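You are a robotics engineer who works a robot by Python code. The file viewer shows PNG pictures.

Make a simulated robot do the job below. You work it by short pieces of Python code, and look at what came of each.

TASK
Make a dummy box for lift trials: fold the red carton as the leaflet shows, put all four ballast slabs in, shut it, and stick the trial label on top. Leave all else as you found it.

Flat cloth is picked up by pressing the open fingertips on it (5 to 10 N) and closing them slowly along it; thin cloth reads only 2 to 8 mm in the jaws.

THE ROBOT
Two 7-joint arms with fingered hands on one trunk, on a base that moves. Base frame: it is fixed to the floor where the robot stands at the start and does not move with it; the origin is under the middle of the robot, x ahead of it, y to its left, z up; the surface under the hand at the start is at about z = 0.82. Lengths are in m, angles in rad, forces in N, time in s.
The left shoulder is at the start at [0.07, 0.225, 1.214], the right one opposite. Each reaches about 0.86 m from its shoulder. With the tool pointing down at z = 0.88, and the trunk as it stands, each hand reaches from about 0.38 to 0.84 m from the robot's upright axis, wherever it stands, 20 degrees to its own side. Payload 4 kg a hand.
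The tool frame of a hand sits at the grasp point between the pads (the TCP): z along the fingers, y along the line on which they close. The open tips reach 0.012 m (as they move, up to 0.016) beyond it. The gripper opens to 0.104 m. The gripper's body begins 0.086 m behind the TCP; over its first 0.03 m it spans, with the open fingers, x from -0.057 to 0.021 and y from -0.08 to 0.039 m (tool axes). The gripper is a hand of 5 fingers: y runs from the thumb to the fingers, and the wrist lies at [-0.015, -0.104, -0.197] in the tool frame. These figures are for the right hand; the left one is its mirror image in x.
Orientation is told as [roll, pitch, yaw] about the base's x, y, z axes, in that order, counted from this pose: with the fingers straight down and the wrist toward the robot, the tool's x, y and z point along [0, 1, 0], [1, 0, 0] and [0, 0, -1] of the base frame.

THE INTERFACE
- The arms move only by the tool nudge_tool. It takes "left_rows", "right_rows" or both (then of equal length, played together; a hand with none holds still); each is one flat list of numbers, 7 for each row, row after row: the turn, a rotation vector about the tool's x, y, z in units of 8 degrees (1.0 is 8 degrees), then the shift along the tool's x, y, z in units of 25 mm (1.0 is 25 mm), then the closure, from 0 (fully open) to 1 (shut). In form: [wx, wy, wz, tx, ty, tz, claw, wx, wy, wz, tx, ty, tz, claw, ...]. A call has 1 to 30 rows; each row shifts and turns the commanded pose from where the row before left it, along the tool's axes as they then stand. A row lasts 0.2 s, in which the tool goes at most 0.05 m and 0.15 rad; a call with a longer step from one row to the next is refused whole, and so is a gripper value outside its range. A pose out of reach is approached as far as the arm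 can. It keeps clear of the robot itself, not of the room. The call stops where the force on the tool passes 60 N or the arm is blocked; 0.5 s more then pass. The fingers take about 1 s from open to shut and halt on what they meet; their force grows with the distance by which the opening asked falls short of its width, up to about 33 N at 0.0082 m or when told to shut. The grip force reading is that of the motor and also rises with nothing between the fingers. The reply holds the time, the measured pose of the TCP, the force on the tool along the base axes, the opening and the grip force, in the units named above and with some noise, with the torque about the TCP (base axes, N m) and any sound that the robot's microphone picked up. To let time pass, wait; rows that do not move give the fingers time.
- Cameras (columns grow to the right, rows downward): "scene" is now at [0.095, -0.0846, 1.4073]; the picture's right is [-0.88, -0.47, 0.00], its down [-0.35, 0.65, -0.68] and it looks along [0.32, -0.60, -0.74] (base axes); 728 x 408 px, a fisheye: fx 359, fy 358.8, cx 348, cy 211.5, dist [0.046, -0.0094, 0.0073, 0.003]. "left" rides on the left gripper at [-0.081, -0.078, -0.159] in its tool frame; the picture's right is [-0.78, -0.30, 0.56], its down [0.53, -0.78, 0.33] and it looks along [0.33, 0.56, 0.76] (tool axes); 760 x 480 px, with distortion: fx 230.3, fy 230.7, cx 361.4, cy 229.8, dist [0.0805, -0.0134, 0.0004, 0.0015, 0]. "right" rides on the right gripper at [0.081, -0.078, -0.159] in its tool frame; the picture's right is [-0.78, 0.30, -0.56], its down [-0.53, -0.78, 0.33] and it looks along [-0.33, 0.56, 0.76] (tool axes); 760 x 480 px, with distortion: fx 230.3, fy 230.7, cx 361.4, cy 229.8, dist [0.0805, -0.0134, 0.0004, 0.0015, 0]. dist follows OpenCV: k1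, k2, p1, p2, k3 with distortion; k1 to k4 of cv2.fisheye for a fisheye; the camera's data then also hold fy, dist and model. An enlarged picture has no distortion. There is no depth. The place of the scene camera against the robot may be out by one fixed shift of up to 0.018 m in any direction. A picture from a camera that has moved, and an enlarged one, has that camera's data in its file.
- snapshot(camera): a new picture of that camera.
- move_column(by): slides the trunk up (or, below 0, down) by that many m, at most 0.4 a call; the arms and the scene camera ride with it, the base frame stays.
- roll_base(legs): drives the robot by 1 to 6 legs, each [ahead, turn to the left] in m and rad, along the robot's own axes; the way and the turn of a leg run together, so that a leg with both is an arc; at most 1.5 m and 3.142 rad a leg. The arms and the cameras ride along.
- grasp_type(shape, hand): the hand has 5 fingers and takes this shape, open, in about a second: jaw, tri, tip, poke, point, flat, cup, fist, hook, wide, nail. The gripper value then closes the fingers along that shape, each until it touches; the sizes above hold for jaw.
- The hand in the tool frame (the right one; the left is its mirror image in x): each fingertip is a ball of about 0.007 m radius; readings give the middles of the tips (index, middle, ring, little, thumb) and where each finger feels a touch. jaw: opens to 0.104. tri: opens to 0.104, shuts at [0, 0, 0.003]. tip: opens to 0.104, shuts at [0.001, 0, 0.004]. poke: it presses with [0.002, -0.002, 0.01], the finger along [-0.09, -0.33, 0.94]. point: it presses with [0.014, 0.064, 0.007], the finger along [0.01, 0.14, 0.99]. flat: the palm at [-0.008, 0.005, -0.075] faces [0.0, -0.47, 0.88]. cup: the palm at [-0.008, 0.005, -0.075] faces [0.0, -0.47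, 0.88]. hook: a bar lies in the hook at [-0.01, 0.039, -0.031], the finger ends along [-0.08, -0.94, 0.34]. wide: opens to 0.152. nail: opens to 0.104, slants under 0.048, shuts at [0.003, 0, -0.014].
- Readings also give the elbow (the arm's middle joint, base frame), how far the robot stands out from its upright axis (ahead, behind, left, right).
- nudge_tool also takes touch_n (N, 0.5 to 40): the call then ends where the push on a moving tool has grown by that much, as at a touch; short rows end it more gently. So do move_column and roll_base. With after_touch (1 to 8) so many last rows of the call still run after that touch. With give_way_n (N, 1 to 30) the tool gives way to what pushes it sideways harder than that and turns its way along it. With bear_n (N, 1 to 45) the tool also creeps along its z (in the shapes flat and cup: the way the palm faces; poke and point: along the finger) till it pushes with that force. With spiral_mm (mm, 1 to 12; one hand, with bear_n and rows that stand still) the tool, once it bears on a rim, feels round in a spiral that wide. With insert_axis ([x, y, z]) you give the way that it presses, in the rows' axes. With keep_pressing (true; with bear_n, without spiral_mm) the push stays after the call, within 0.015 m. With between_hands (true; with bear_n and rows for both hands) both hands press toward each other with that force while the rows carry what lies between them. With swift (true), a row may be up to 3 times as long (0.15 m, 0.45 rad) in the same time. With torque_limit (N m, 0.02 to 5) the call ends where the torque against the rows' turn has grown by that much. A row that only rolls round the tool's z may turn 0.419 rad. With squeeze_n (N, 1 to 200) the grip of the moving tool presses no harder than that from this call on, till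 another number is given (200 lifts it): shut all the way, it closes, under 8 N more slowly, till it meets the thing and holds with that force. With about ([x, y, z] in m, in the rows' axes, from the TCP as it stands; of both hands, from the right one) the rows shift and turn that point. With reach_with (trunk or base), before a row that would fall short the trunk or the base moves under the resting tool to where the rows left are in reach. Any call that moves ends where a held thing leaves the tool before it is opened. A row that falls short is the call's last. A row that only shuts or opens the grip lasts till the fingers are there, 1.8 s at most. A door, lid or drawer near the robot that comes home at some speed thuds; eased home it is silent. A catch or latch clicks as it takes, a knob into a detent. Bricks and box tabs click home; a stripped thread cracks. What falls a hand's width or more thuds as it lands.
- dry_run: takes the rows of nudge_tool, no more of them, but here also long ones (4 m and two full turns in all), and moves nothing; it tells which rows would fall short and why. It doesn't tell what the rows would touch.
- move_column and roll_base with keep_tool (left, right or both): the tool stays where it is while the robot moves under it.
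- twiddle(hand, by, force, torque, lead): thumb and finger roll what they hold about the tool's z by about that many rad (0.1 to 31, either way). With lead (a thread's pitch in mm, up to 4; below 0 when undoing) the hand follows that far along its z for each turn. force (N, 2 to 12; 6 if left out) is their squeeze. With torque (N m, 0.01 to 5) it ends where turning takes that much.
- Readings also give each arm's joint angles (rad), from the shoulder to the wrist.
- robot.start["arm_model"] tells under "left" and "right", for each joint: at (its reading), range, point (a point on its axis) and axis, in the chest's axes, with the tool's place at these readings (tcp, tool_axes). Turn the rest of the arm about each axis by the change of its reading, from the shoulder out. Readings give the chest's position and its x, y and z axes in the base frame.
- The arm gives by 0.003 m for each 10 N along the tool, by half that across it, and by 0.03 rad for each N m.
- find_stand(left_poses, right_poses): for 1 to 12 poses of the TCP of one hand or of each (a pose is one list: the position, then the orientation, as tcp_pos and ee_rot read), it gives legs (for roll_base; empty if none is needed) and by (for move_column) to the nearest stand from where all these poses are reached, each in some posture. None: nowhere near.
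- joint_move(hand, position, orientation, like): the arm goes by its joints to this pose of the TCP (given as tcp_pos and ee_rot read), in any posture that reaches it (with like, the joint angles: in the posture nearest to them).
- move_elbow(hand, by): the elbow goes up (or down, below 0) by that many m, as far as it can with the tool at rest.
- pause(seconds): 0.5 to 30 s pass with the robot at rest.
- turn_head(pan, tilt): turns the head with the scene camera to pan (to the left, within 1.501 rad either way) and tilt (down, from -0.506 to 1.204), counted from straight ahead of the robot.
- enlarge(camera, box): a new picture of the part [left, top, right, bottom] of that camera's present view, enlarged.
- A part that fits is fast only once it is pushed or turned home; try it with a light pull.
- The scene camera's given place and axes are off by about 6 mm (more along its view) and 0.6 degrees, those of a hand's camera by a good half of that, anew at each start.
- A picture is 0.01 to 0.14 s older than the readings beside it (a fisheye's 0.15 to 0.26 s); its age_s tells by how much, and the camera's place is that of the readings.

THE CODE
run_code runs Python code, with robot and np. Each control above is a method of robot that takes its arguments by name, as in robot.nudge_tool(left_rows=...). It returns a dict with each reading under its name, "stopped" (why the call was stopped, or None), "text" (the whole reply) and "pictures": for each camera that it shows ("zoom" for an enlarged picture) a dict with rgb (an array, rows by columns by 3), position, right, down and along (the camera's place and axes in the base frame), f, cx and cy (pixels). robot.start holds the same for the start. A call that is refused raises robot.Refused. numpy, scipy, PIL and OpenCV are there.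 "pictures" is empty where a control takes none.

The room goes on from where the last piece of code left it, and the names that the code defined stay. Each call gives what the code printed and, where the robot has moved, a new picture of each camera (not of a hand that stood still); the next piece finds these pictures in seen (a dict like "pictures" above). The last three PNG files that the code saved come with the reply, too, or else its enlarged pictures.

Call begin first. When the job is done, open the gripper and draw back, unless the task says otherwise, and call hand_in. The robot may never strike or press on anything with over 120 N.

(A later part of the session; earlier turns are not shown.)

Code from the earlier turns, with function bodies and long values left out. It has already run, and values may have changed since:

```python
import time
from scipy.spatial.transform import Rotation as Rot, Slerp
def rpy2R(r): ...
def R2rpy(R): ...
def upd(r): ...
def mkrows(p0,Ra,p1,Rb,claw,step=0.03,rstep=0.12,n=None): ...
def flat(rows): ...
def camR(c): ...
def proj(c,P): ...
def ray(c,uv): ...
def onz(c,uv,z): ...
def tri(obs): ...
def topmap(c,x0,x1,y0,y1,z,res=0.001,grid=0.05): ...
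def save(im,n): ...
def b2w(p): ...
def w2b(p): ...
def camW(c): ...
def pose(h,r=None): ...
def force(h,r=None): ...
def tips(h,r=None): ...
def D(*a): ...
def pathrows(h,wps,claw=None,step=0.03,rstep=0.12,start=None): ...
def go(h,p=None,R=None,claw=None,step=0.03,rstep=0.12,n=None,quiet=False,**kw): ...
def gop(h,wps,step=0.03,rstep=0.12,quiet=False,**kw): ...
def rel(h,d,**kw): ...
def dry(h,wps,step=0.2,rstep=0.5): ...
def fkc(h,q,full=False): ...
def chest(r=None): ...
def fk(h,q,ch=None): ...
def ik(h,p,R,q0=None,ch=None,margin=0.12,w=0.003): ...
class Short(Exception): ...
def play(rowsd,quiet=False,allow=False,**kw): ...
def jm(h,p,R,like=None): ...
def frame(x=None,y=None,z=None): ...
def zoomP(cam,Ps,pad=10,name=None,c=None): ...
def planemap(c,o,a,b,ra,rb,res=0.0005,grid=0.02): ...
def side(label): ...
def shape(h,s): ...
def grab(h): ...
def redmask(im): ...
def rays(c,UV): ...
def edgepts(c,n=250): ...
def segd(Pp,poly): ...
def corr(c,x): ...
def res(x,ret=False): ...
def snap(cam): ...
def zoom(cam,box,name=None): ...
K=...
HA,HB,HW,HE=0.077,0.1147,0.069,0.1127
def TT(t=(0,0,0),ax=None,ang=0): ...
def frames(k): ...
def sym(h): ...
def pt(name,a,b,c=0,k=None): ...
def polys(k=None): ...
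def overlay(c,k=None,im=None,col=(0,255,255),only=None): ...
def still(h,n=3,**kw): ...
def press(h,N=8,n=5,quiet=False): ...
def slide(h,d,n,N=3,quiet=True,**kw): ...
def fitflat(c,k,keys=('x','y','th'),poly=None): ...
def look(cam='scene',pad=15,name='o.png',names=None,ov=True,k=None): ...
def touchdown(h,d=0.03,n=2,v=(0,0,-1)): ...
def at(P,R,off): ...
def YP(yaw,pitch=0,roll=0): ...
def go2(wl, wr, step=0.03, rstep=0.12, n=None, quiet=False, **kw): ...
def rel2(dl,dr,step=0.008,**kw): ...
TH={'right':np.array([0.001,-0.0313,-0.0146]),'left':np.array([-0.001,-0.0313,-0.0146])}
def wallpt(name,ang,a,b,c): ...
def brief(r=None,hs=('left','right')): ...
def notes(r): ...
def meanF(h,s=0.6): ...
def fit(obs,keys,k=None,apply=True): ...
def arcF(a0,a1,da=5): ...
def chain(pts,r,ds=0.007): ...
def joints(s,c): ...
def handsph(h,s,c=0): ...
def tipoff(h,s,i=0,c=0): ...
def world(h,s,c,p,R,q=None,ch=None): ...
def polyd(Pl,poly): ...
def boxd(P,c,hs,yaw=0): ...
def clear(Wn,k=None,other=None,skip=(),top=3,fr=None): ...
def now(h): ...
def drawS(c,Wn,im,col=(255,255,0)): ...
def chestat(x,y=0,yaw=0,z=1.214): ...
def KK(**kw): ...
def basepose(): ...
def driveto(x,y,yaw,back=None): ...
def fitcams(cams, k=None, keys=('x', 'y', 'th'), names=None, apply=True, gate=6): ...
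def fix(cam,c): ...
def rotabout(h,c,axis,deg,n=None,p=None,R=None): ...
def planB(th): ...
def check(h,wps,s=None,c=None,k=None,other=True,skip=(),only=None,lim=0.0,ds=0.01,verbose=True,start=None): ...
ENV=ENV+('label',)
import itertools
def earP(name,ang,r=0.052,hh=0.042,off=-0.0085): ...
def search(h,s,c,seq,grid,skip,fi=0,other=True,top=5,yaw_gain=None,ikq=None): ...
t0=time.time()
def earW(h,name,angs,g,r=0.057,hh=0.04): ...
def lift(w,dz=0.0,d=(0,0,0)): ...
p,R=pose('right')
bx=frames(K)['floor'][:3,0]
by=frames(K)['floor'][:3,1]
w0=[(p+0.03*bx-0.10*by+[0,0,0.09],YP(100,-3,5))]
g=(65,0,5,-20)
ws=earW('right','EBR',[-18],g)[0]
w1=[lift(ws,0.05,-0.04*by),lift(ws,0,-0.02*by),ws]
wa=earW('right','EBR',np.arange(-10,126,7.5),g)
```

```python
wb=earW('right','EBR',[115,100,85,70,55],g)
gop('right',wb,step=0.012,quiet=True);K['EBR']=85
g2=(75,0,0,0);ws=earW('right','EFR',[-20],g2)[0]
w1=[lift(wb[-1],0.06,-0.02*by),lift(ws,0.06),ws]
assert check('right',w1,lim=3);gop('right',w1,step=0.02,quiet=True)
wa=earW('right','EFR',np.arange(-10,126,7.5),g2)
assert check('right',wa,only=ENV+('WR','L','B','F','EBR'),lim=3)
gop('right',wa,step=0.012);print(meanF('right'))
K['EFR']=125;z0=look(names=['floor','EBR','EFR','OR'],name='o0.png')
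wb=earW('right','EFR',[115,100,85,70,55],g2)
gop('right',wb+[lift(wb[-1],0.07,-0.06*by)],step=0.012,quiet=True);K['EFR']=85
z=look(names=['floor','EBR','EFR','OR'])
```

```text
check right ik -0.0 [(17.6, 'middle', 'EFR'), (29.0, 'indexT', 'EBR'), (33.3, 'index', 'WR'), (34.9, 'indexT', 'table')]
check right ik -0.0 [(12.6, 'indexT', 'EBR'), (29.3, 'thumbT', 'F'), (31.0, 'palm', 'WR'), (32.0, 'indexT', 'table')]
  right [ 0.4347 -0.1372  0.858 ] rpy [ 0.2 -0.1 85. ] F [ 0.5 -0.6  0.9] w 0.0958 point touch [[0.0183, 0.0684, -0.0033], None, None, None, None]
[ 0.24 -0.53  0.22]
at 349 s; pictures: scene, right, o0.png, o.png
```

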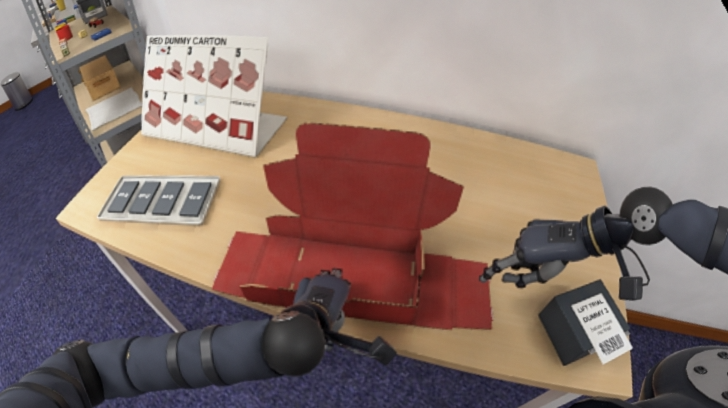

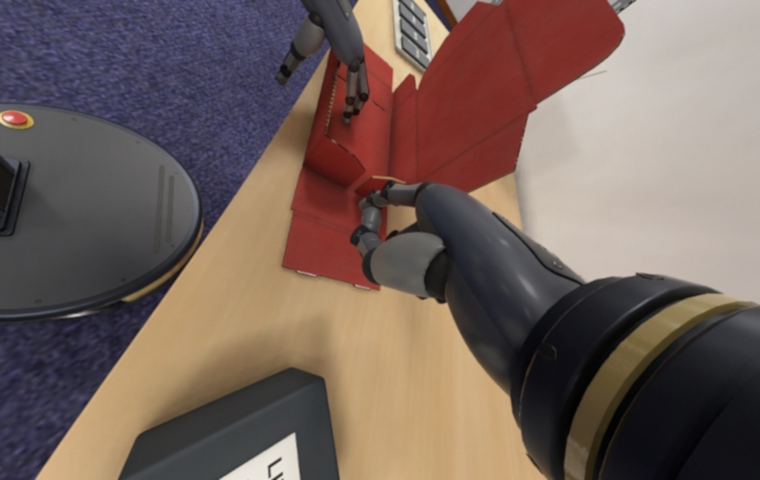

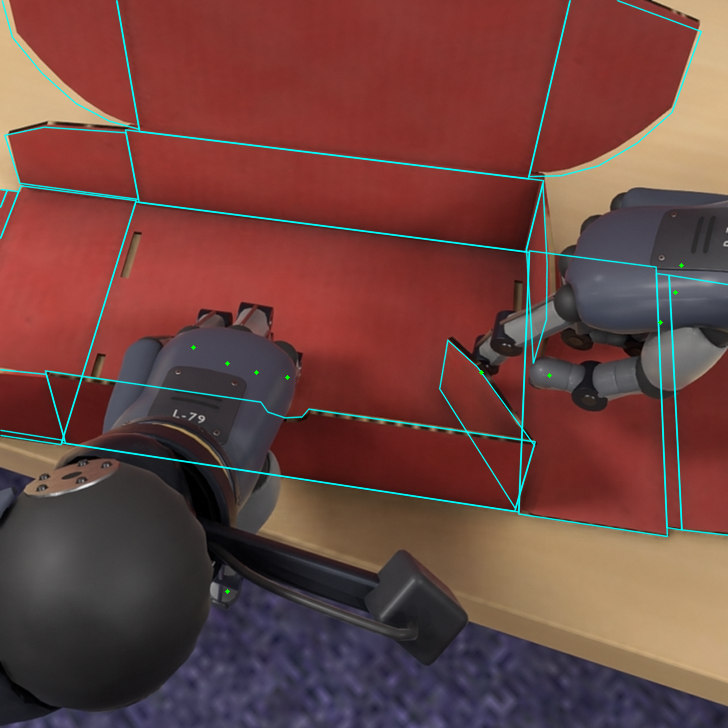

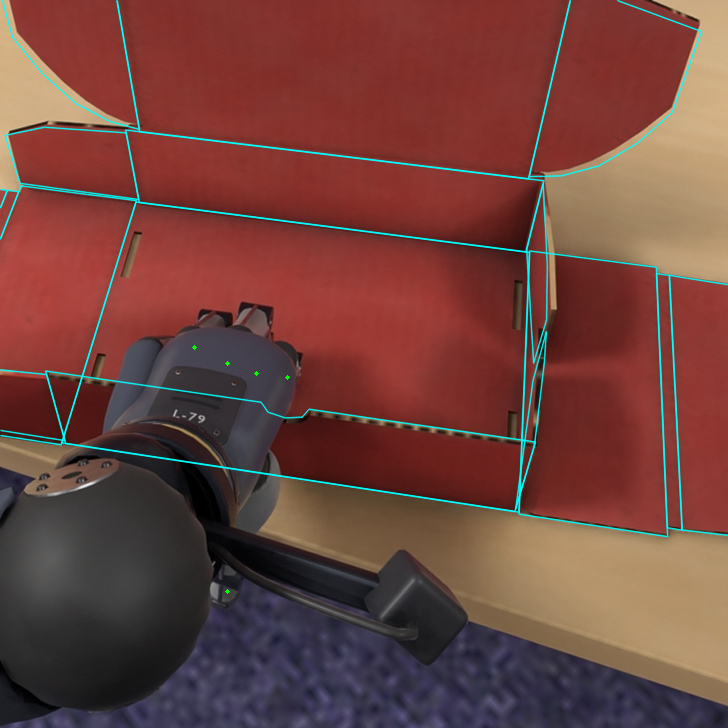

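```python
K['EBR']=80;K['B']=90
rel('left',[0,0,0.015],quiet=True,step=0.005)
w=[(pose('left')[0]+[0,0,0.10],),([0.33,0.22,1.02],D(0,0,0))];assert check('left',w,lim=2);gop('left',w,quiet=True)
w=[(pose('right')[0]+[-0.02,0,0.10],),([0.39,-0.22,1.02],D(0,0,30))];assert check('right',w,lim=2);gop('right',w,quiet=True)
driveto(-0.08,-0.068,9.6)
upd(robot.turn_head(pan=0,tilt=0.85));shape('left','point');shape('right','jaw')
z=look(ov=False);fitcams([z],keys=('x','y','th','B','L'));save(overlay(z),'o.png');brief()
```

```text
check left ik -0.0 [(13.2, 'middleT', 'floor'), (15.5, 'middleT', 'table'), (19.2, 'index', 'F'), (53.2, 'little', 'EFL')]
check right ik -42.7 [(80.8, 'middle', 'printer'), (101.5, 'indexT', 'EFR'), (102.0, 'indexT', 'WR'), (103.3, 'thenar', 'label')]
Traceback (most recent call last):
  File "code62", line 5, in <module>
    w=[(pose('right')[0]+[-0.02,0,0.10],),([0.39,-0.22,1.02],D(0,0,30))];assert check('right',w,lim=2);gop('right',w,quiet=True)
                                                                                ~~~~~^^^^^^^^^^^^^^^^^
AssertionError
at 353 s; pictures: scene, left
```

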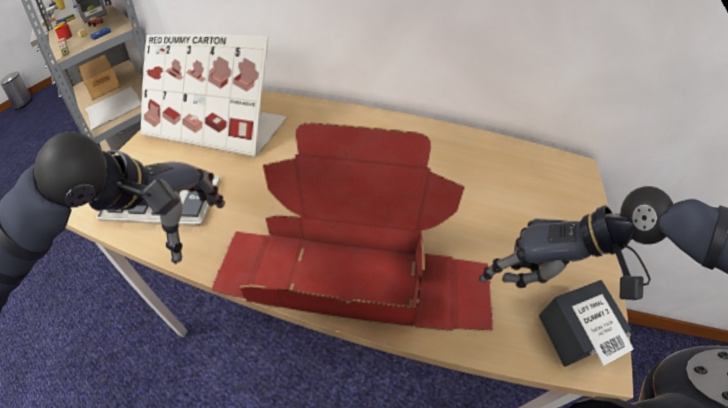

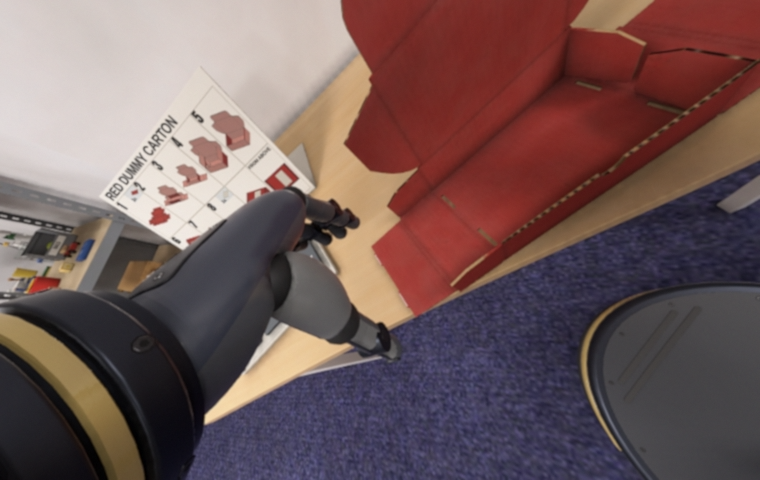

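```python
def legsto(b,x,y,yaw,back=None):
    bx_,by_,bh=b;d=np.hypot(x-bx_,y-by_);a=np.arctan2(y-by_,x-bx_);w=lambda t:(t+np.pi)%(2*np.pi)-np.pi
    if back is None: back=abs(w(a-bh))>np.pi/2
    if back: a=w(a+np.pi);d=-d
    legs=[[0,w(a-bh)],[d,0]]+([] if yaw is None else [[0,w(np.radians(yaw)-a)]]) if abs(d)>0.005 else [[0,w(np.radians(yaw)-bh)]]
    return [[float(u),float(v)] for u,v in legs if abs(u)>1e-3 or abs(v)>2e-3]
def sweep(legs):
    b0=basepose();b=list(b0);A=[now('left'),now('right')];W_=np.vstack([a[0] for a in A]);nm=np.r_[A[0][1],A[1][1]];fr=frames(K);worst=(999,)
    for d,t in legs:
        n=max(1,int(abs(d)/0.015),int(abs(t)/0.04))
        for i in range(n):
            b[2]+=t/n/2;b[0]+=d/n*np.cos(b[2]);b[1]+=d/n*np.sin(b[2]);b[2]+=t/n/2
            Q=W_.copy();Q[:,:3]=Rot.from_euler('z',b[2]-b0[2]).apply(W_[:,:3]-[b0[0],b0[1],0])+[b[0],b[1],0]
            worst=min(worst,clear((Q,nm),fr=fr,top=1)[0])
    return worst,b
def drive(*targets,lim=20):
    legs=[]
    for tg in targets:
        b=sweep(legs)[1] if legs else basepose();legs+=legsto(b,*tg)
    w,b=sweep(legs);print('sweep',w,np.round(legs,2).tolist());assert w[0]>lim
    for i in range(0,len(legs),6): r=upd(robot.roll_base(legs=legs[i:i+6]));notes(r)
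    b=basepose();print('base',round(b[0],3),round(b[1],3),round(np.degrees(b[2]),1),r['stopped'])
w=[(pose('right')[0]+[0,0,0.08],),([0.46,-0.27,1.02],D(0,0,55))];assert check('right',w,lim=2);gop('right',w,quiet=True)
drive((-0.19,-0.223,None),(-0.19,-0.087,None),(-0.08,-0.068,9.6)) if False else None
for tg in ([(-0.08,-0.068,9.6)],[(-0.20,-0.09,None),(-0.08,-0.068,9.6)]):
    legs=[]
    for t in tg: legs+=legsto(sweep(legs)[1] if legs else basepose(),*t)
    print(sweep(legs),np.round(legs,2))
```

```text
check right ik -0.0 [(80.8, 'middle', 'printer'), (87.5, 'indexT', 'WR'), (101.8, 'indexT', 'EFR'), (103.1, 'thenar', 'label')]
((-37.5, 'arm', 'T'), [np.float64(-0.07999999999999999), np.float64(-0.06799999999999998), 0.16755160819145604]) [[ 0.   -1.2 ]
 [-0.09  0.  ]
 [ 0.    0.88]]
((-11.3, 'little', 'T'), [np.float64(-0.08000000000000003), np.float64(-0.06799999999999999), 0.1675516081914557]) [[ 0.   -0.68]
 [-0.19  0.  ]
 [ 0.    0.38]
 [ 0.12  0.  ]
 [ 0.   -0.01]]
at 355 s; pictures: scene, right
```

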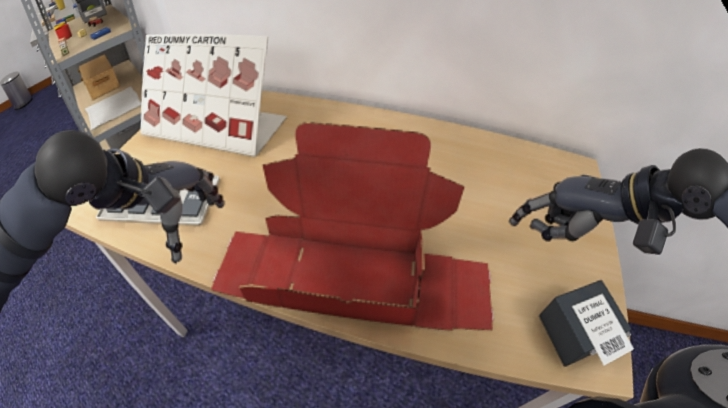

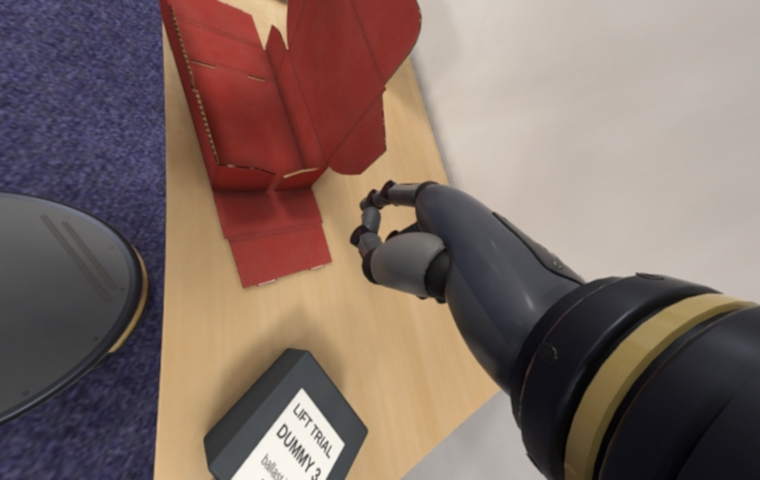

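```python
drive((-0.20,-0.15,None),(-0.08,-0.068,9.6))
upd(robot.turn_head(pan=0,tilt=0.85));shape('left','point');shape('right','jaw')
z=look(ov=False);fitcams([z],keys=('x','y','th','B','L'));save(overlay(z),'o.png');brief()
```

```text
sweep (-9.1, 'little', 'T') [[0.0, -0.37], [-0.19, 0.0], [0.0, 0.49], [0.15, 0.0], [0.0, -0.43]]
Traceback (most recent call last):
  File "code64", line 2, in <module>
    drive((-0.20,-0.15,None),(-0.08,-0.068,9.6))
    ~~~~~^^^^^^^^^^^^^^^^^^^^^^^^^^^^^^^^^^^^^^^
  File "code63", line 21, in drive
    w,b=sweep(legs);print('sweep',w,np.round(legs,2).tolist());assert w[0]>lim
                                                                      ^^^^^^^^
AssertionError
at 355 s; pictures: none, as the robot has not moved
```

```python
w=[([0.19,0.26,1.02],D(0,0,10))];assert check('left',w,lim=2);gop('left',w,quiet=True)
drive((-0.20,-0.15,None),(-0.08,-0.068,9.6))
upd(robot.turn_head(pan=0,tilt=0.85));shape('left','point');shape('right','jaw')
z=look(ov=False);fitcams([z],keys=('x','y','th','B','L'));save(overlay(z),'o.png');brief()
```

```text
check left ik -19.1 [(100.1, 'middle', 'WL'), (136.0, 'indexT', 'L'), (136.3, 'indexT', 'EFL'), (140.7, 'index', 'T')]
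Traceback (most recent call last):
  File "code65", line 2, in <module>
    w=[([0.19,0.26,1.02],D(0,0,10))];assert check('left',w,lim=2);gop('left',w,quiet=True)
                                            ~~~~~^^^^^^^^^^^^^^^^
AssertionError
at 355 s; pictures: none, as the robot has not moved
```

```python
w=[([0.19,0.36,1.0],D(0,0,15))];assert check('left',w,lim=2);gop('left',w,quiet=True)
drive((-0.20,-0.15,None),(-0.08,-0.068,9.6))
upd(robot.turn_head(pan=0,tilt=0.85));shape('left','point');shape('right','jaw')
z=look(ov=False);fitcams([z],keys=('x','y','th','B','L'));save(overlay(z),'o.png');brief()
```

```text
check left ik -0.0 [(98.9, 'middle', 'WL'), (136.0, 'indexT', 'L'), (138.7, 'indexT', 'EFL'), (140.9, 'index', 'T')]
sweep (84.1, 'indexT', 'WL') [[0.0, -0.37], [-0.19, 0.0], [0.0, 0.49], [0.15, 0.0], [0.0, -0.43]]
base -0.084 -0.067 9.3 None
{'x': 0.4362, 'y': 0.018, 'th': 9.658, 'B': 88.3814, 'L': 1.471} med 0.43
  left [0.2591 0.3345 1.0019] rpy [ 0.1 -0.2 -3.3] F [ 0.5 -0.7  0.6] w 0.0958 point touch None
  right [ 0.3218 -0.3478  1.0201] rpy [ 0.1 -0.2 36.9] F [-0.5  0.2 -0.2] w 0.0933 jaw touch None
at 368 s; pictures: scene, right, left, o.png
```

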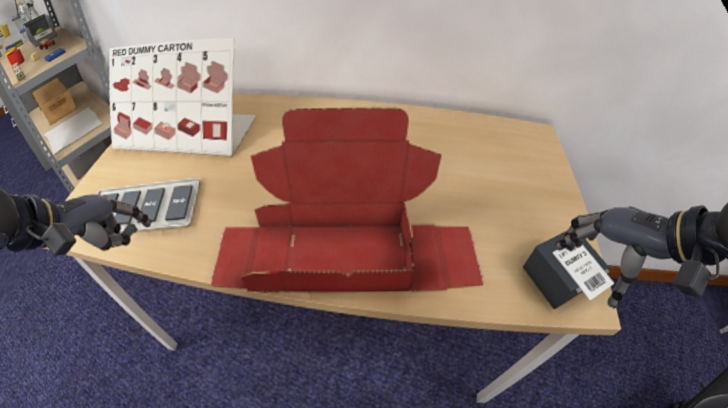

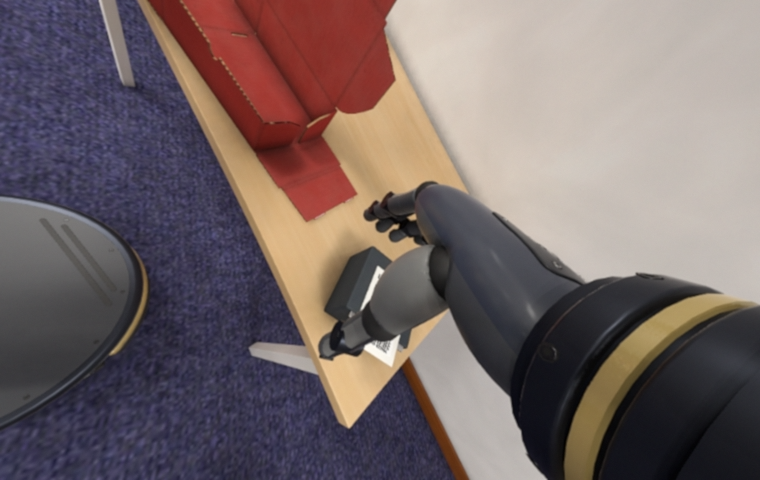

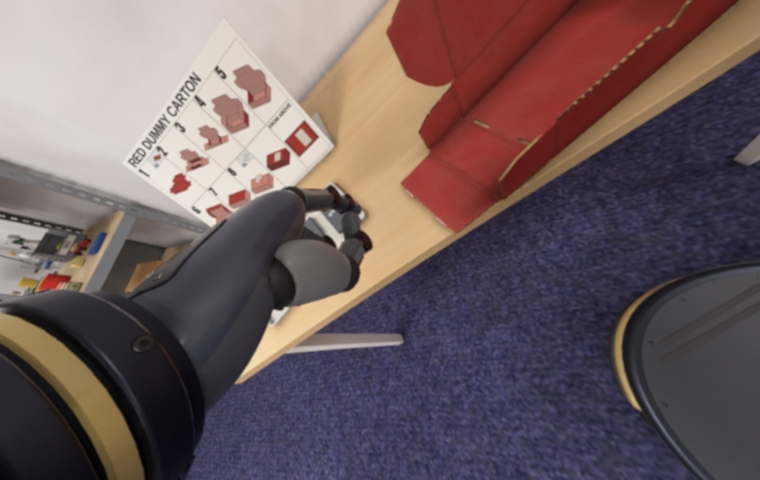

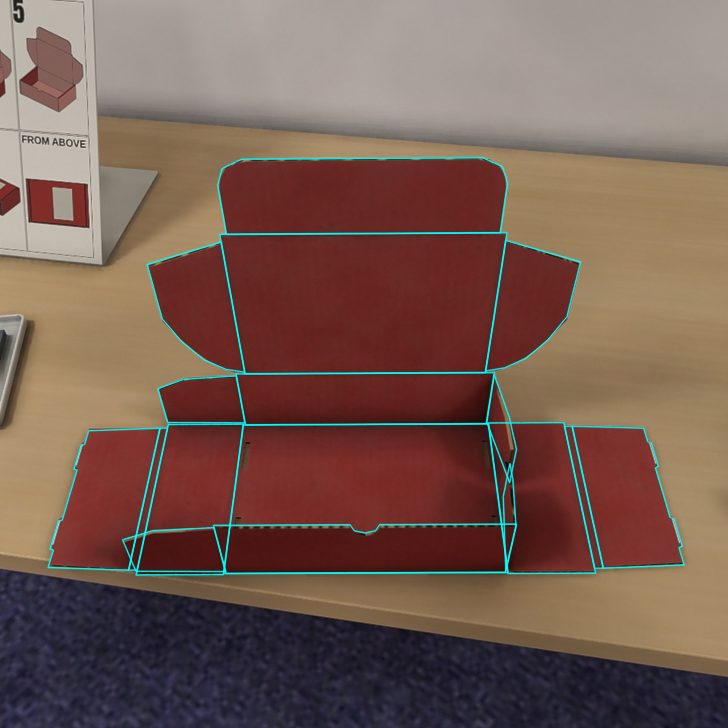

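```python
K['F']=91
def hold(h,a,b,N=15,pitch=1,dyaw=0,c=0.1,via=None):
    Rh=D(0,pitch,K['th']+dyaw);Ph=at(pt('floor',a,b,0.0085),Rh,tipoff(h,'jaw',1,c))
    w=(via or [])+[(Ph+[0,0,0.11],Rh,c),(Ph+[0,0,0.008],Rh)];assert check(h,w,lim=1);gop(h,w,step=0.025,quiet=True)
    touchdown(h,0.02);press(h,N,6)
hold('right',-0.028,-0.035,15,via=[([0.34,-0.2,1.0],D(0,0,15))])
bx=frames(K)['floor'][:3,0];by=frames(K)['floor'][:3,1]
g=(-65,0,-5,20);ws=earW('left','EBL',[-18],g)[0]
w1=[([0.36,0.30,1.0],D(0,0,-40)),lift(ws,0.05,0.04*by),lift(ws,0,0.02*by),ws]
assert check('left',w1,lim=3);gop('left',w1,step=0.025,quiet=True)
wa=earW('left','EBL',np.arange(-10,129,7.25),g)
assert check('left',wa,only=ENV+('WL','L','B','F','EFL'),lim=3)
gop('left',wa,step=0.012);print(meanF('left'))
K['EBL']=127;z0=look(names=['floor','EBL','EFL','OL'],name='o0.png')
wb=earW('left','EBL',[115,100,85,70,55],g)
gop('left',wb,step=0.012,quiet=True);K['EBL']=85
g2=(-75,0,0,0);ws=earW('left','EFL',[-20],g2)[0]
w1=[lift(wb[-1],0.06,0.02*by),lift(ws,0.06),ws]
assert check('left',w1,lim=3);gop('left',w1,step=0.02,quiet=True)
wa=earW('left','EFL',np.arange(-10,126,7.5),g2)
assert check('left',wa,only=ENV+('WL','L','B','F','EBL'),lim=3)
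gop('left',wa,step=0.012);print(meanF('left'))
wb=earW('left','EFL',[115,100,85,70,55],g2)
gop('left',wb+[lift(wb[-1],0.07,0.08*by)],step=0.012,quiet=True);K['EFL']=85
z=look(names=['floor','EBL','EFL','OL','OR'])
```

```text
check right ik -13.6 [(8.2, 'middleT', 'floor'), (10.5, 'middleT', 'table'), (24.5, 'index', 'F'), (37.9, 'little', 'EFR')]
Traceback (most recent call last):
  File "code67", line 7, in <module>
    hold('right',-0.028,-0.035,15,via=[([0.34,-0.2,1.0],D(0,0,15))])
    ~~~~^^^^^^^^^^^^^^^^^^^^^^^^^^^^^^^^^^^^^^^^^^^^^^^^^^^^^^^^^^^^
  File "code67", line 5, in hold
    w=(via or [])+[(Ph+[0,0,0.11],Rh,c),(Ph+[0,0,0.008],Rh)];assert check(h,w,lim=1);gop(h,w,step=0.025,quiet=True)
                                                                    ~~~~~^^^^^^^^^^^
AssertionError
at 368 s; pictures: none, as the robot has not moved
```

```python
hold('right',-0.028,-0.035,15,via=[([0.39,-0.24,0.98],D(0,0,15))])
bx=frames(K)['floor'][:3,0];by=frames(K)['floor'][:3,1]
g=(-65,0,-5,20);ws=earW('left','EBL',[-18],g)[0]
w1=[([0.36,0.30,1.0],D(0,0,-40)),lift(ws,0.05,0.04*by),lift(ws,0,0.02*by),ws]
assert check('left',w1,lim=3);gop('left',w1,step=0.025,quiet=True)
wa=earW('left','EBL',np.arange(-10,129,7.25),g)
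assert check('left',wa,only=ENV+('WL','L','B','F','EFL'),lim=3)
gop('left',wa,step=0.012);print(meanF('left'))
K['EBL']=127;z0=look(names=['floor','EBL','EFL','OL'],name='o0.png')
wb=earW('left','EBL',[115,100,85,70,55],g)
gop('left',wb,step=0.012,quiet=True);K['EBL']=85
g2=(-75,0,0,0);ws=earW('left','EFL',[-20],g2)[0]
w1=[lift(wb[-1],0.06,0.02*by),lift(ws,0.06),ws]
assert check('left',w1,lim=3);gop('left',w1,step=0.02,quiet=True)
wa=earW('left','EFL',np.arange(-10,126,7.5),g2)
assert check('left',wa,only=ENV+('WL','L','B','F','EBL'),lim=3)
gop('left',wa,step=0.012);print(meanF('left'))
wb=earW('left','EFL',[115,100,85,70,55],g2)
gop('left',wb+[lift(wb[-1],0.07,0.08*by)],step=0.012,quiet=True);K['EFL']=85
z=look(names=['floor','EBL','EFL','OL','OR'])
```

```text
check right ik -0.0 [(8.2, 'middleT', 'floor'), (10.5, 'middleT', 'table'), (24.5, 'index', 'F'), (37.9, 'little', 'EFR')]
touch right [ 0.3606 -0.0199  0.8356] True
  right [ 0.3595 -0.018   0.8326] rpy [-0.  -0.8  9.6] F [-1.8 -2.9 14.7] w 0.091 jaw touch [None, [-0.0086, 0.0544, 0.0103], None, None, None]
check left ik -0.0 [(10.3, 'thumbT', 'EBL'), (33.2, 'index', 'WL'), (33.3, 'indexT', 'table'), (38.7, 'indexT', 'OL')]
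check left ik -0.0 [(22.1, 'little', 'WL'), (33.5, 'indexT', 'table'), (42.0, 'indexT', 'B'), (43.0, 'index', 'L')]
  left [0.4045 0.1536 0.8607] rpy [ -5.   -0.2 -35.3] F [ 0.4  0.6 -0.3] w 0.0 point touch [[-0.0147, 0.0695, 0.0009], None, None, None, None]
[-0.68  0.71  0.03]
check left ik -0.0 [(17.2, 'middle', 'EFL'), (32.1, 'indexT', 'EBL'), (36.9, 'index', 'WL'), (39.7, 'indexT', 'OL')]
check left ik -0.0 [(12.5, 'middle', 'EBL'), (29.7, 'thumbT', 'F'), (33.0, 'indexT', 'table'), (38.2, 'palm', 'WL')]
  left [0.3828 0.1659 0.8598] rpy [  0.1   0.  -65.5] F [ 0.5  1.9 -0.6] w 0.0957 point touch [[-0.0196, 0.0695, -0.0042], None, None, None, None]
[0.58 0.99 0.36]
at 402 s; pictures: scene, right, left, o0.png, o.png
```

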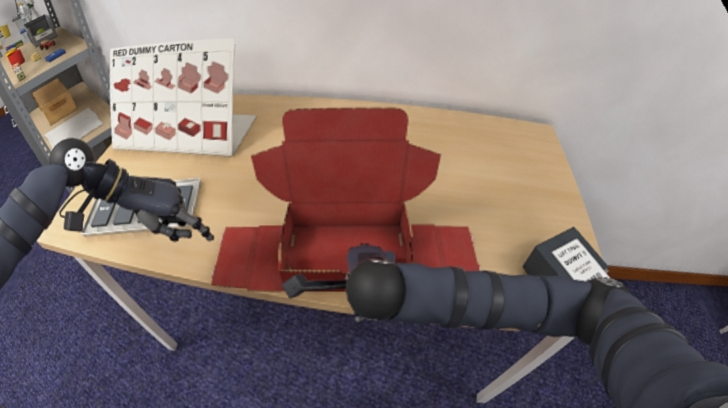

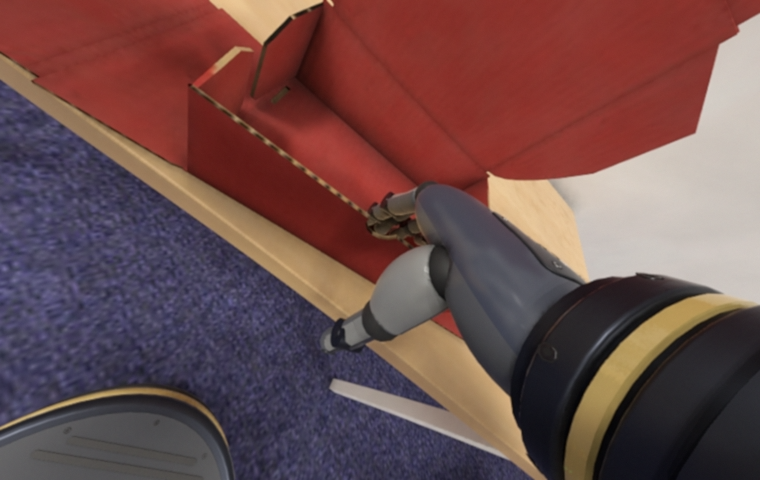

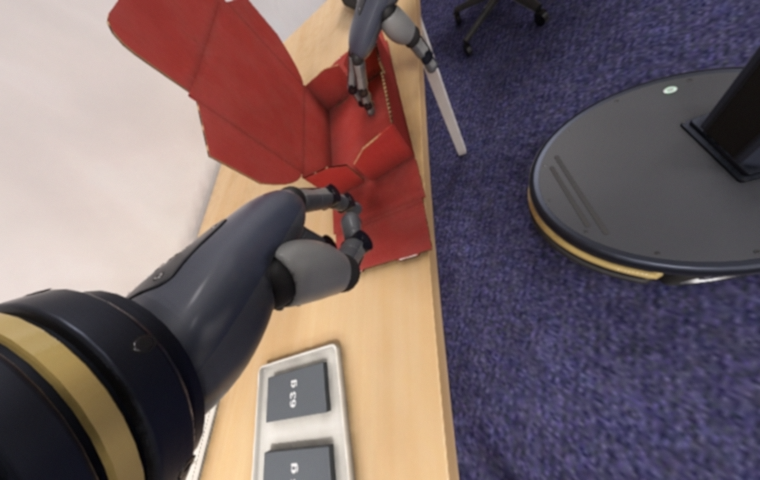

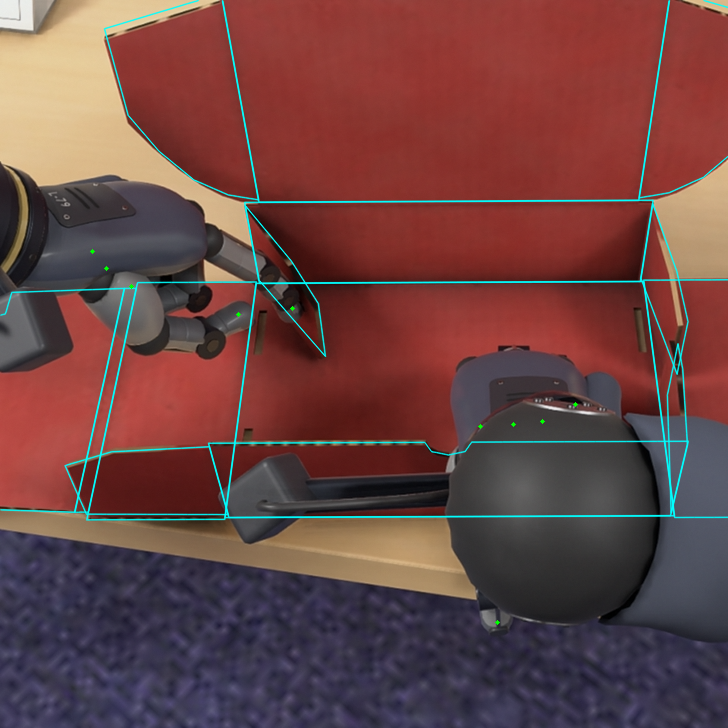

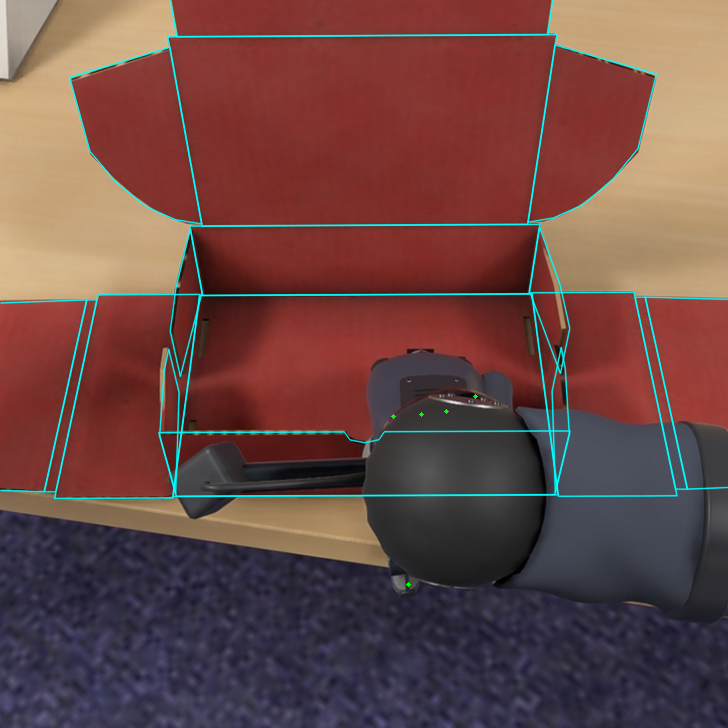

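```python
K['EFL']=82;K['EBL']=86;K['EBR']=82
shape('left','nail')
Rg=D(0,0,K['th']+3);Pg=pt('F',-0.045,-0.028)
gop('right',[(pose('right')[0]+[0,0,0.01],),(Pg,Rg,0.1)],step=0.01,quiet=True)
go('right',claw=0.8,quiet=True);go('right',claw=1.0,squeeze_n=12)
z=look(ov=False);fitcams([z]);save(overlay(z),'o.png')
```

```text
right [ 0.366  -0.0225  0.8565] rpy [ 0.3  1.9 13. ] F [-0.3  0.4  0.1] w 0.0006 jaw touch [[0.0067, 0.0012, 0.004], [-0.0114, -0.0008, 0.0027], [-0.0275, -0.0021, 0.0017], None, [0.0002, -0.0032, 0.0018]]
{'x': 0.4368, 'y': 0.0181, 'th': 9.7302} med 0.52
at 407 s; pictures: scene, right, left, o.png
```

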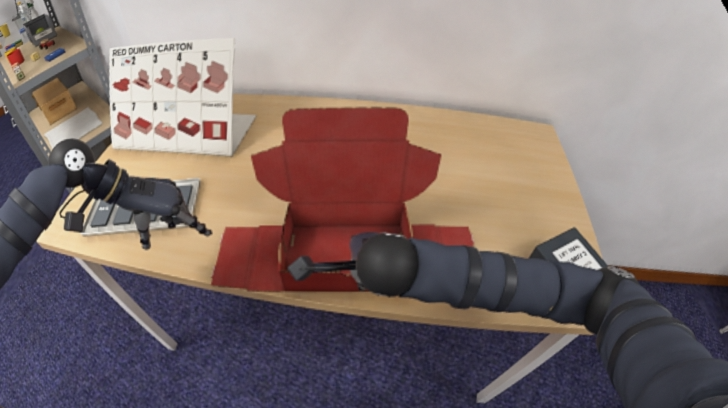

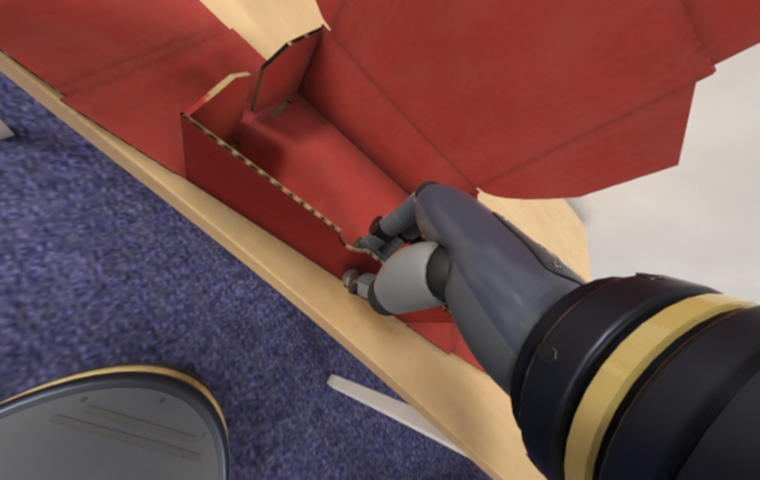

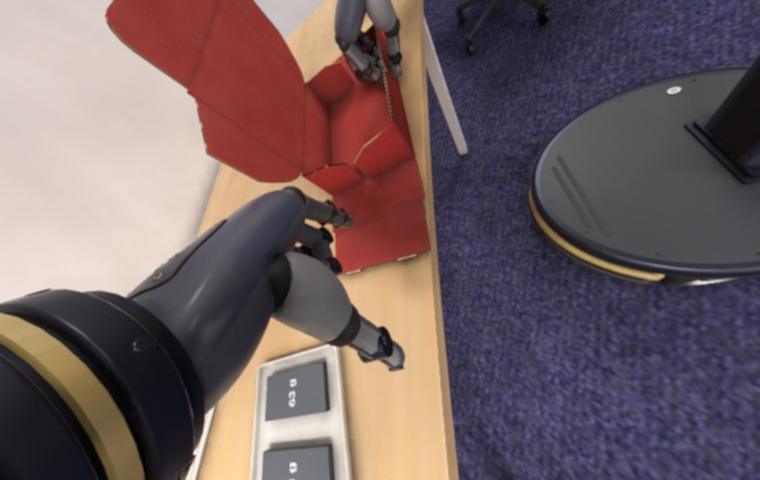

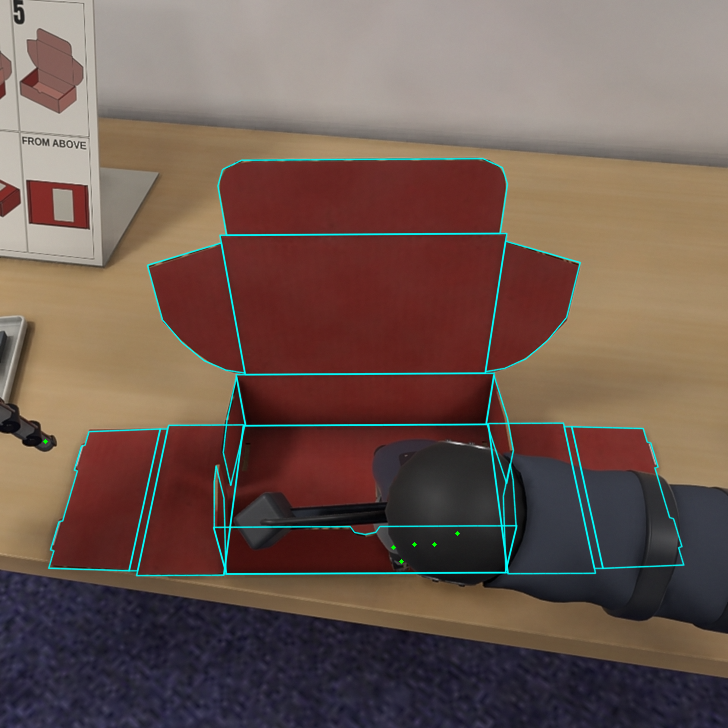

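```python
def tilted(deg,k=None):
    k=dict(k or K);a=np.radians(deg);bx=frames(k)['floor'][:3,0]
    k['x']+=bx[0]*HA*(1-np.cos(a));k['y']+=bx[1]*HA*(1-np.cos(a));k['dz']=HA*np.sin(a);k['ry']=deg;return k
bx=frames(K)['floor'][:3,0];by=frames(K)['floor'][:3,1]
PR0=pose('right');wr=rotabout('right',pt('floor',HA,0),by,17,n=6)
gop('right',wr,step=0.01);KT=tilted(17)
RNl=YP(K['th']-88,-27,0);Pt=pt('IL',-0.015,0.054,0,KT);print(Pt);Pt[2]=0.8335
w=[(at(Pt+0.04*by+[0,0,0.09],RNl,TH['left']),RNl,0.55),(at(Pt+0.04*by,RNl,TH['left']),RNl)]
assert check('left',w,k=KT,lim=0.5);gop('left',w[:1],quiet=True);gop('left',w[1:],step=0.012);print(tips('left')[[0,4]])
z=look(k=KT,names=['floor','IL','OR']);zl=look('left',k=KT,names=['IL','OL'],name='l.png');zr=look('right',k=KT,names=['IL','OL'],name='r.png')
```

```text
right [ 0.3843 -0.0194  0.8996] rpy [ 1.4 19.1 13.2] F [ 0.6  1.2 -0.1] w 0.0005 jaw touch [[0.0059, 0.001, 0.0034], [-0.0111, -0.0015, 0.0027], [-0.0265, -0.0032, 0.0012], None, [-0.0004, -0.0023, 0.0017]]
[0.3844 0.2589 0.8479]
check left ik -0.0 [(2.1, 'thumb', 'table'), (4.5, 'indexT', 'IL'), (26.5, 'index', 'GL'), (31.9, 'index', 'OL')]
  left [0.3844 0.2655 0.8349] rpy [ -0.1 -26.9 -78.6] F [ 0.1 -0.5  0.4] w 0.0473 nail touch [[-0.0052, 0.0282, -0.0063], None, None, None, None]
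[[0.3875 0.2444 0.8611]
 [0.3762 0.2989 0.8333]]
at 413 s; pictures: scene, right, left, o.png, l.png, r.png
```

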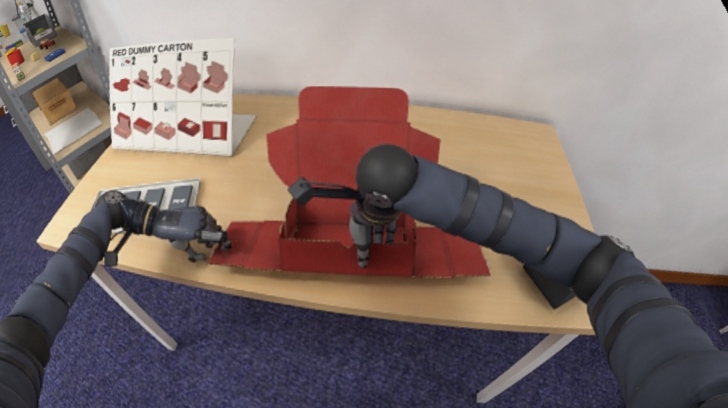

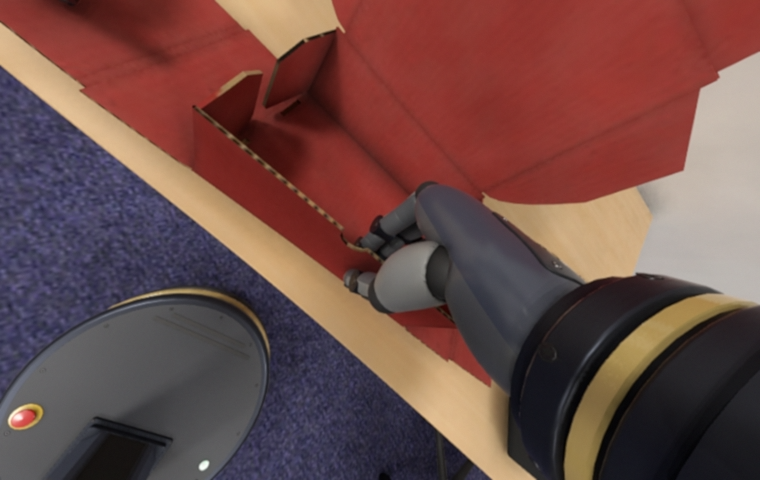

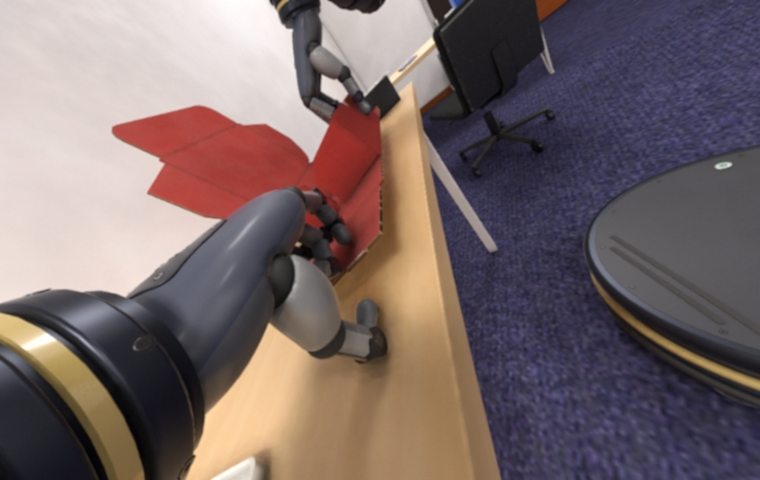

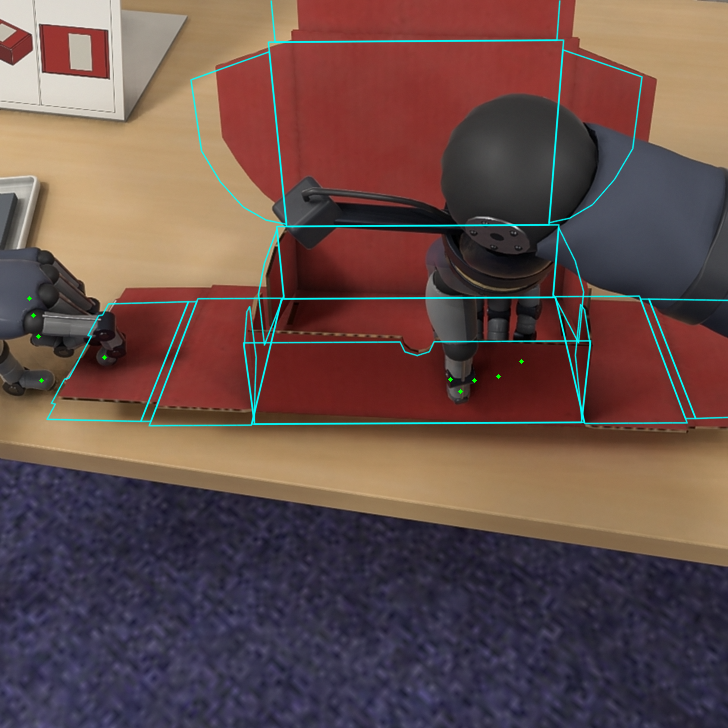

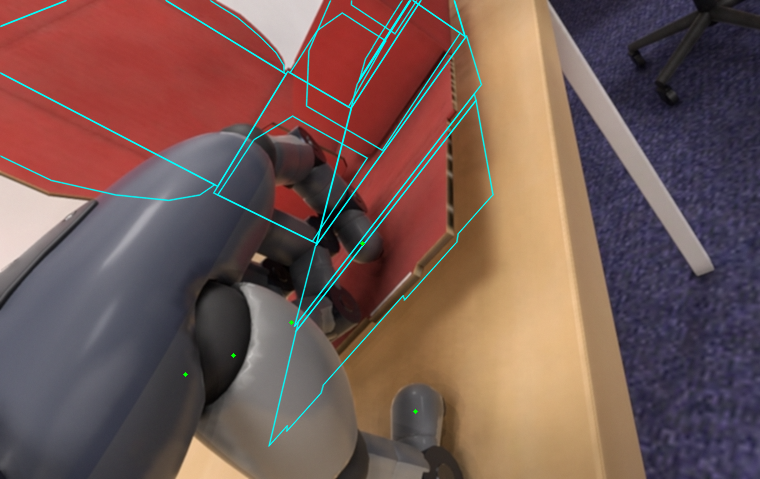

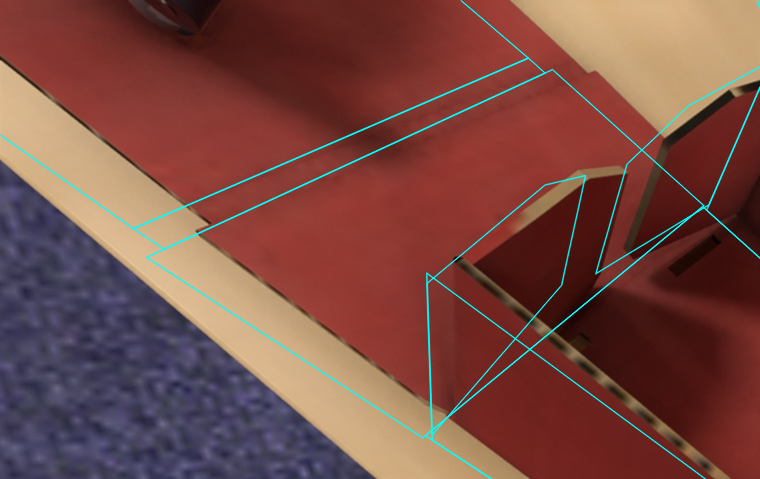

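```python
fit([(z,'IL',(-0.071,0.066),(62,400)),(z,'IL',(0.071,0.066),(126,289)),(z,'OL',(-0.078,0.0705),(155,409)),(z,'WL',(0.1225,0.059),(216,67)),(z,'WR',(0.1225,-0.059),(657,78)),(zl,'IL',(-0.071,0.066),(452,238)),(z,'F',(-0.058,0),(417,354))],['x','y','th','dz','ry','rx','B'],k=KT)
Pt=pt('IL',-0.018,0.053,0,KT);print(Pt);Pt[2]=0.8335
RNl=YP(KT['th']-88,-27,0)
go('left',at(Pt,RNl,TH['left']),RNl,step=0.006,touch_n=3);print(tips('left')[[0,4]])
zl=look('left',k=KT,names=['IL','OL'],name='l.png')
```

```text
{'x': 0.444, 'y': 0.0136, 'th': 6.2209, 'dz': 0.02, 'ry': 16.4694, 'rx': -0.6177, 'B': 84.2513} res [-2.9  0.5  1.   0.5  1.3  2.4 -0.6  0.5 -0.5 -0.8 -1.6  0.4  1.9  0.7]
[0.4003 0.2555 0.8435]
  left [0.4064 0.2217 0.8346] rpy [ -0.1 -27.2 -81.5] F [-0.1 -0.5  0.2] w 0.0474 nail touch None
[[0.4084 0.2006 0.8609]
 [0.3999 0.2555 0.8328]]
at 415 s; pictures: scene, left, l.png
```

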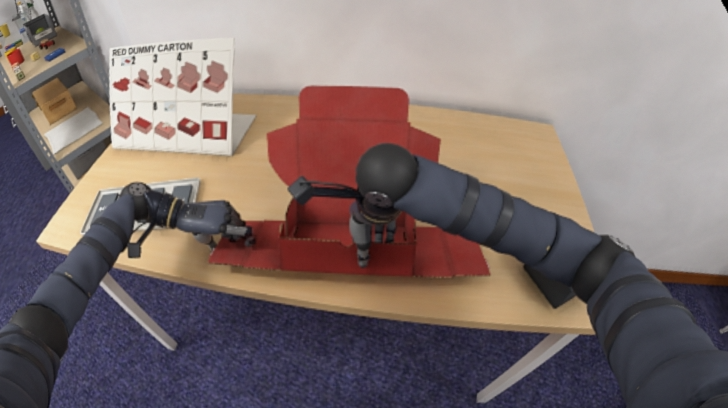

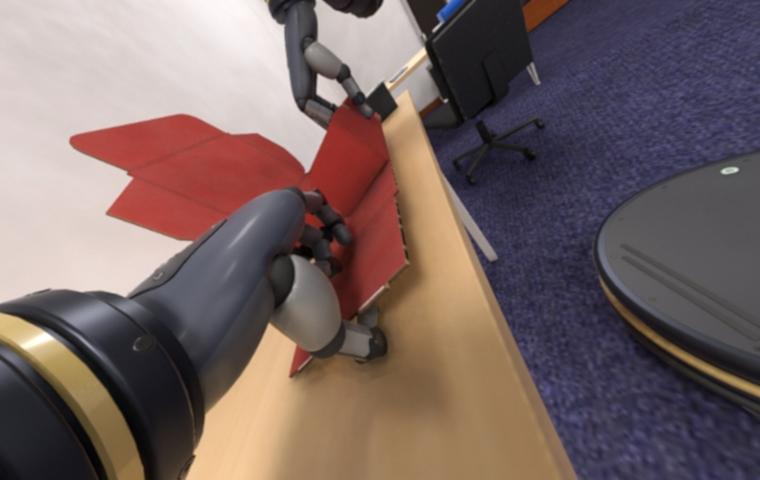

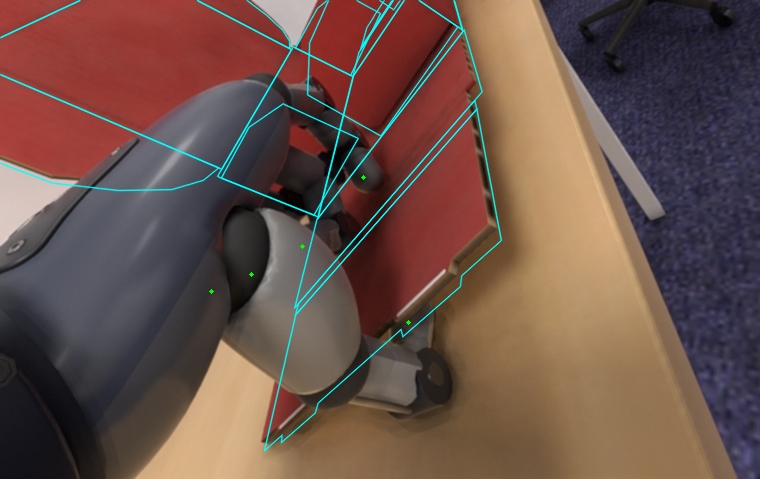

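```python
by=frames(KT)['floor'][:3,1]*[1,1,0]
rel('left',-0.005*by,step=0.003,quiet=True)
gop('right',wr[-2::-1]+[(PR0[0]+[0,0,0.0005],PR0[1])],step=0.008,touch_n=6);brief(hs=['left'])
K.update(x=0.440,y=0.014,th=7,OL=8);z=look(ov=False);fitcams([z],keys=('x','y','th','B'));save(overlay(z),'o.png');zl=look('left',names=['IL','OL'],name='l.png')
```

```text
right [ 0.3667 -0.0216  0.8568] rpy [-0.1  2.  12.9] F [0.4 0.2 0.9] w 0.0 jaw touch [[0.006, 0.0021, 0.0032], [-0.0098, -0.0012, 0.0035], [-0.0272, -0.0031, -0.0007], None, [-0.0009, -0.0022, 0.0027]]
  left [0.407  0.2147 0.8347] rpy [ -0.1 -27.3 -81.5] F [ 0.7 -0.3 -0.1] w 0.0475 nail touch [None, None, None, None, [-0.0011, -0.0257, -0.0215]]
{'x': 0.4417, 'y': 0.0104, 'th': 4.3365, 'B': 83.1569} med 0.72
at 418 s; pictures: scene, right, left, o.png, l.png
```

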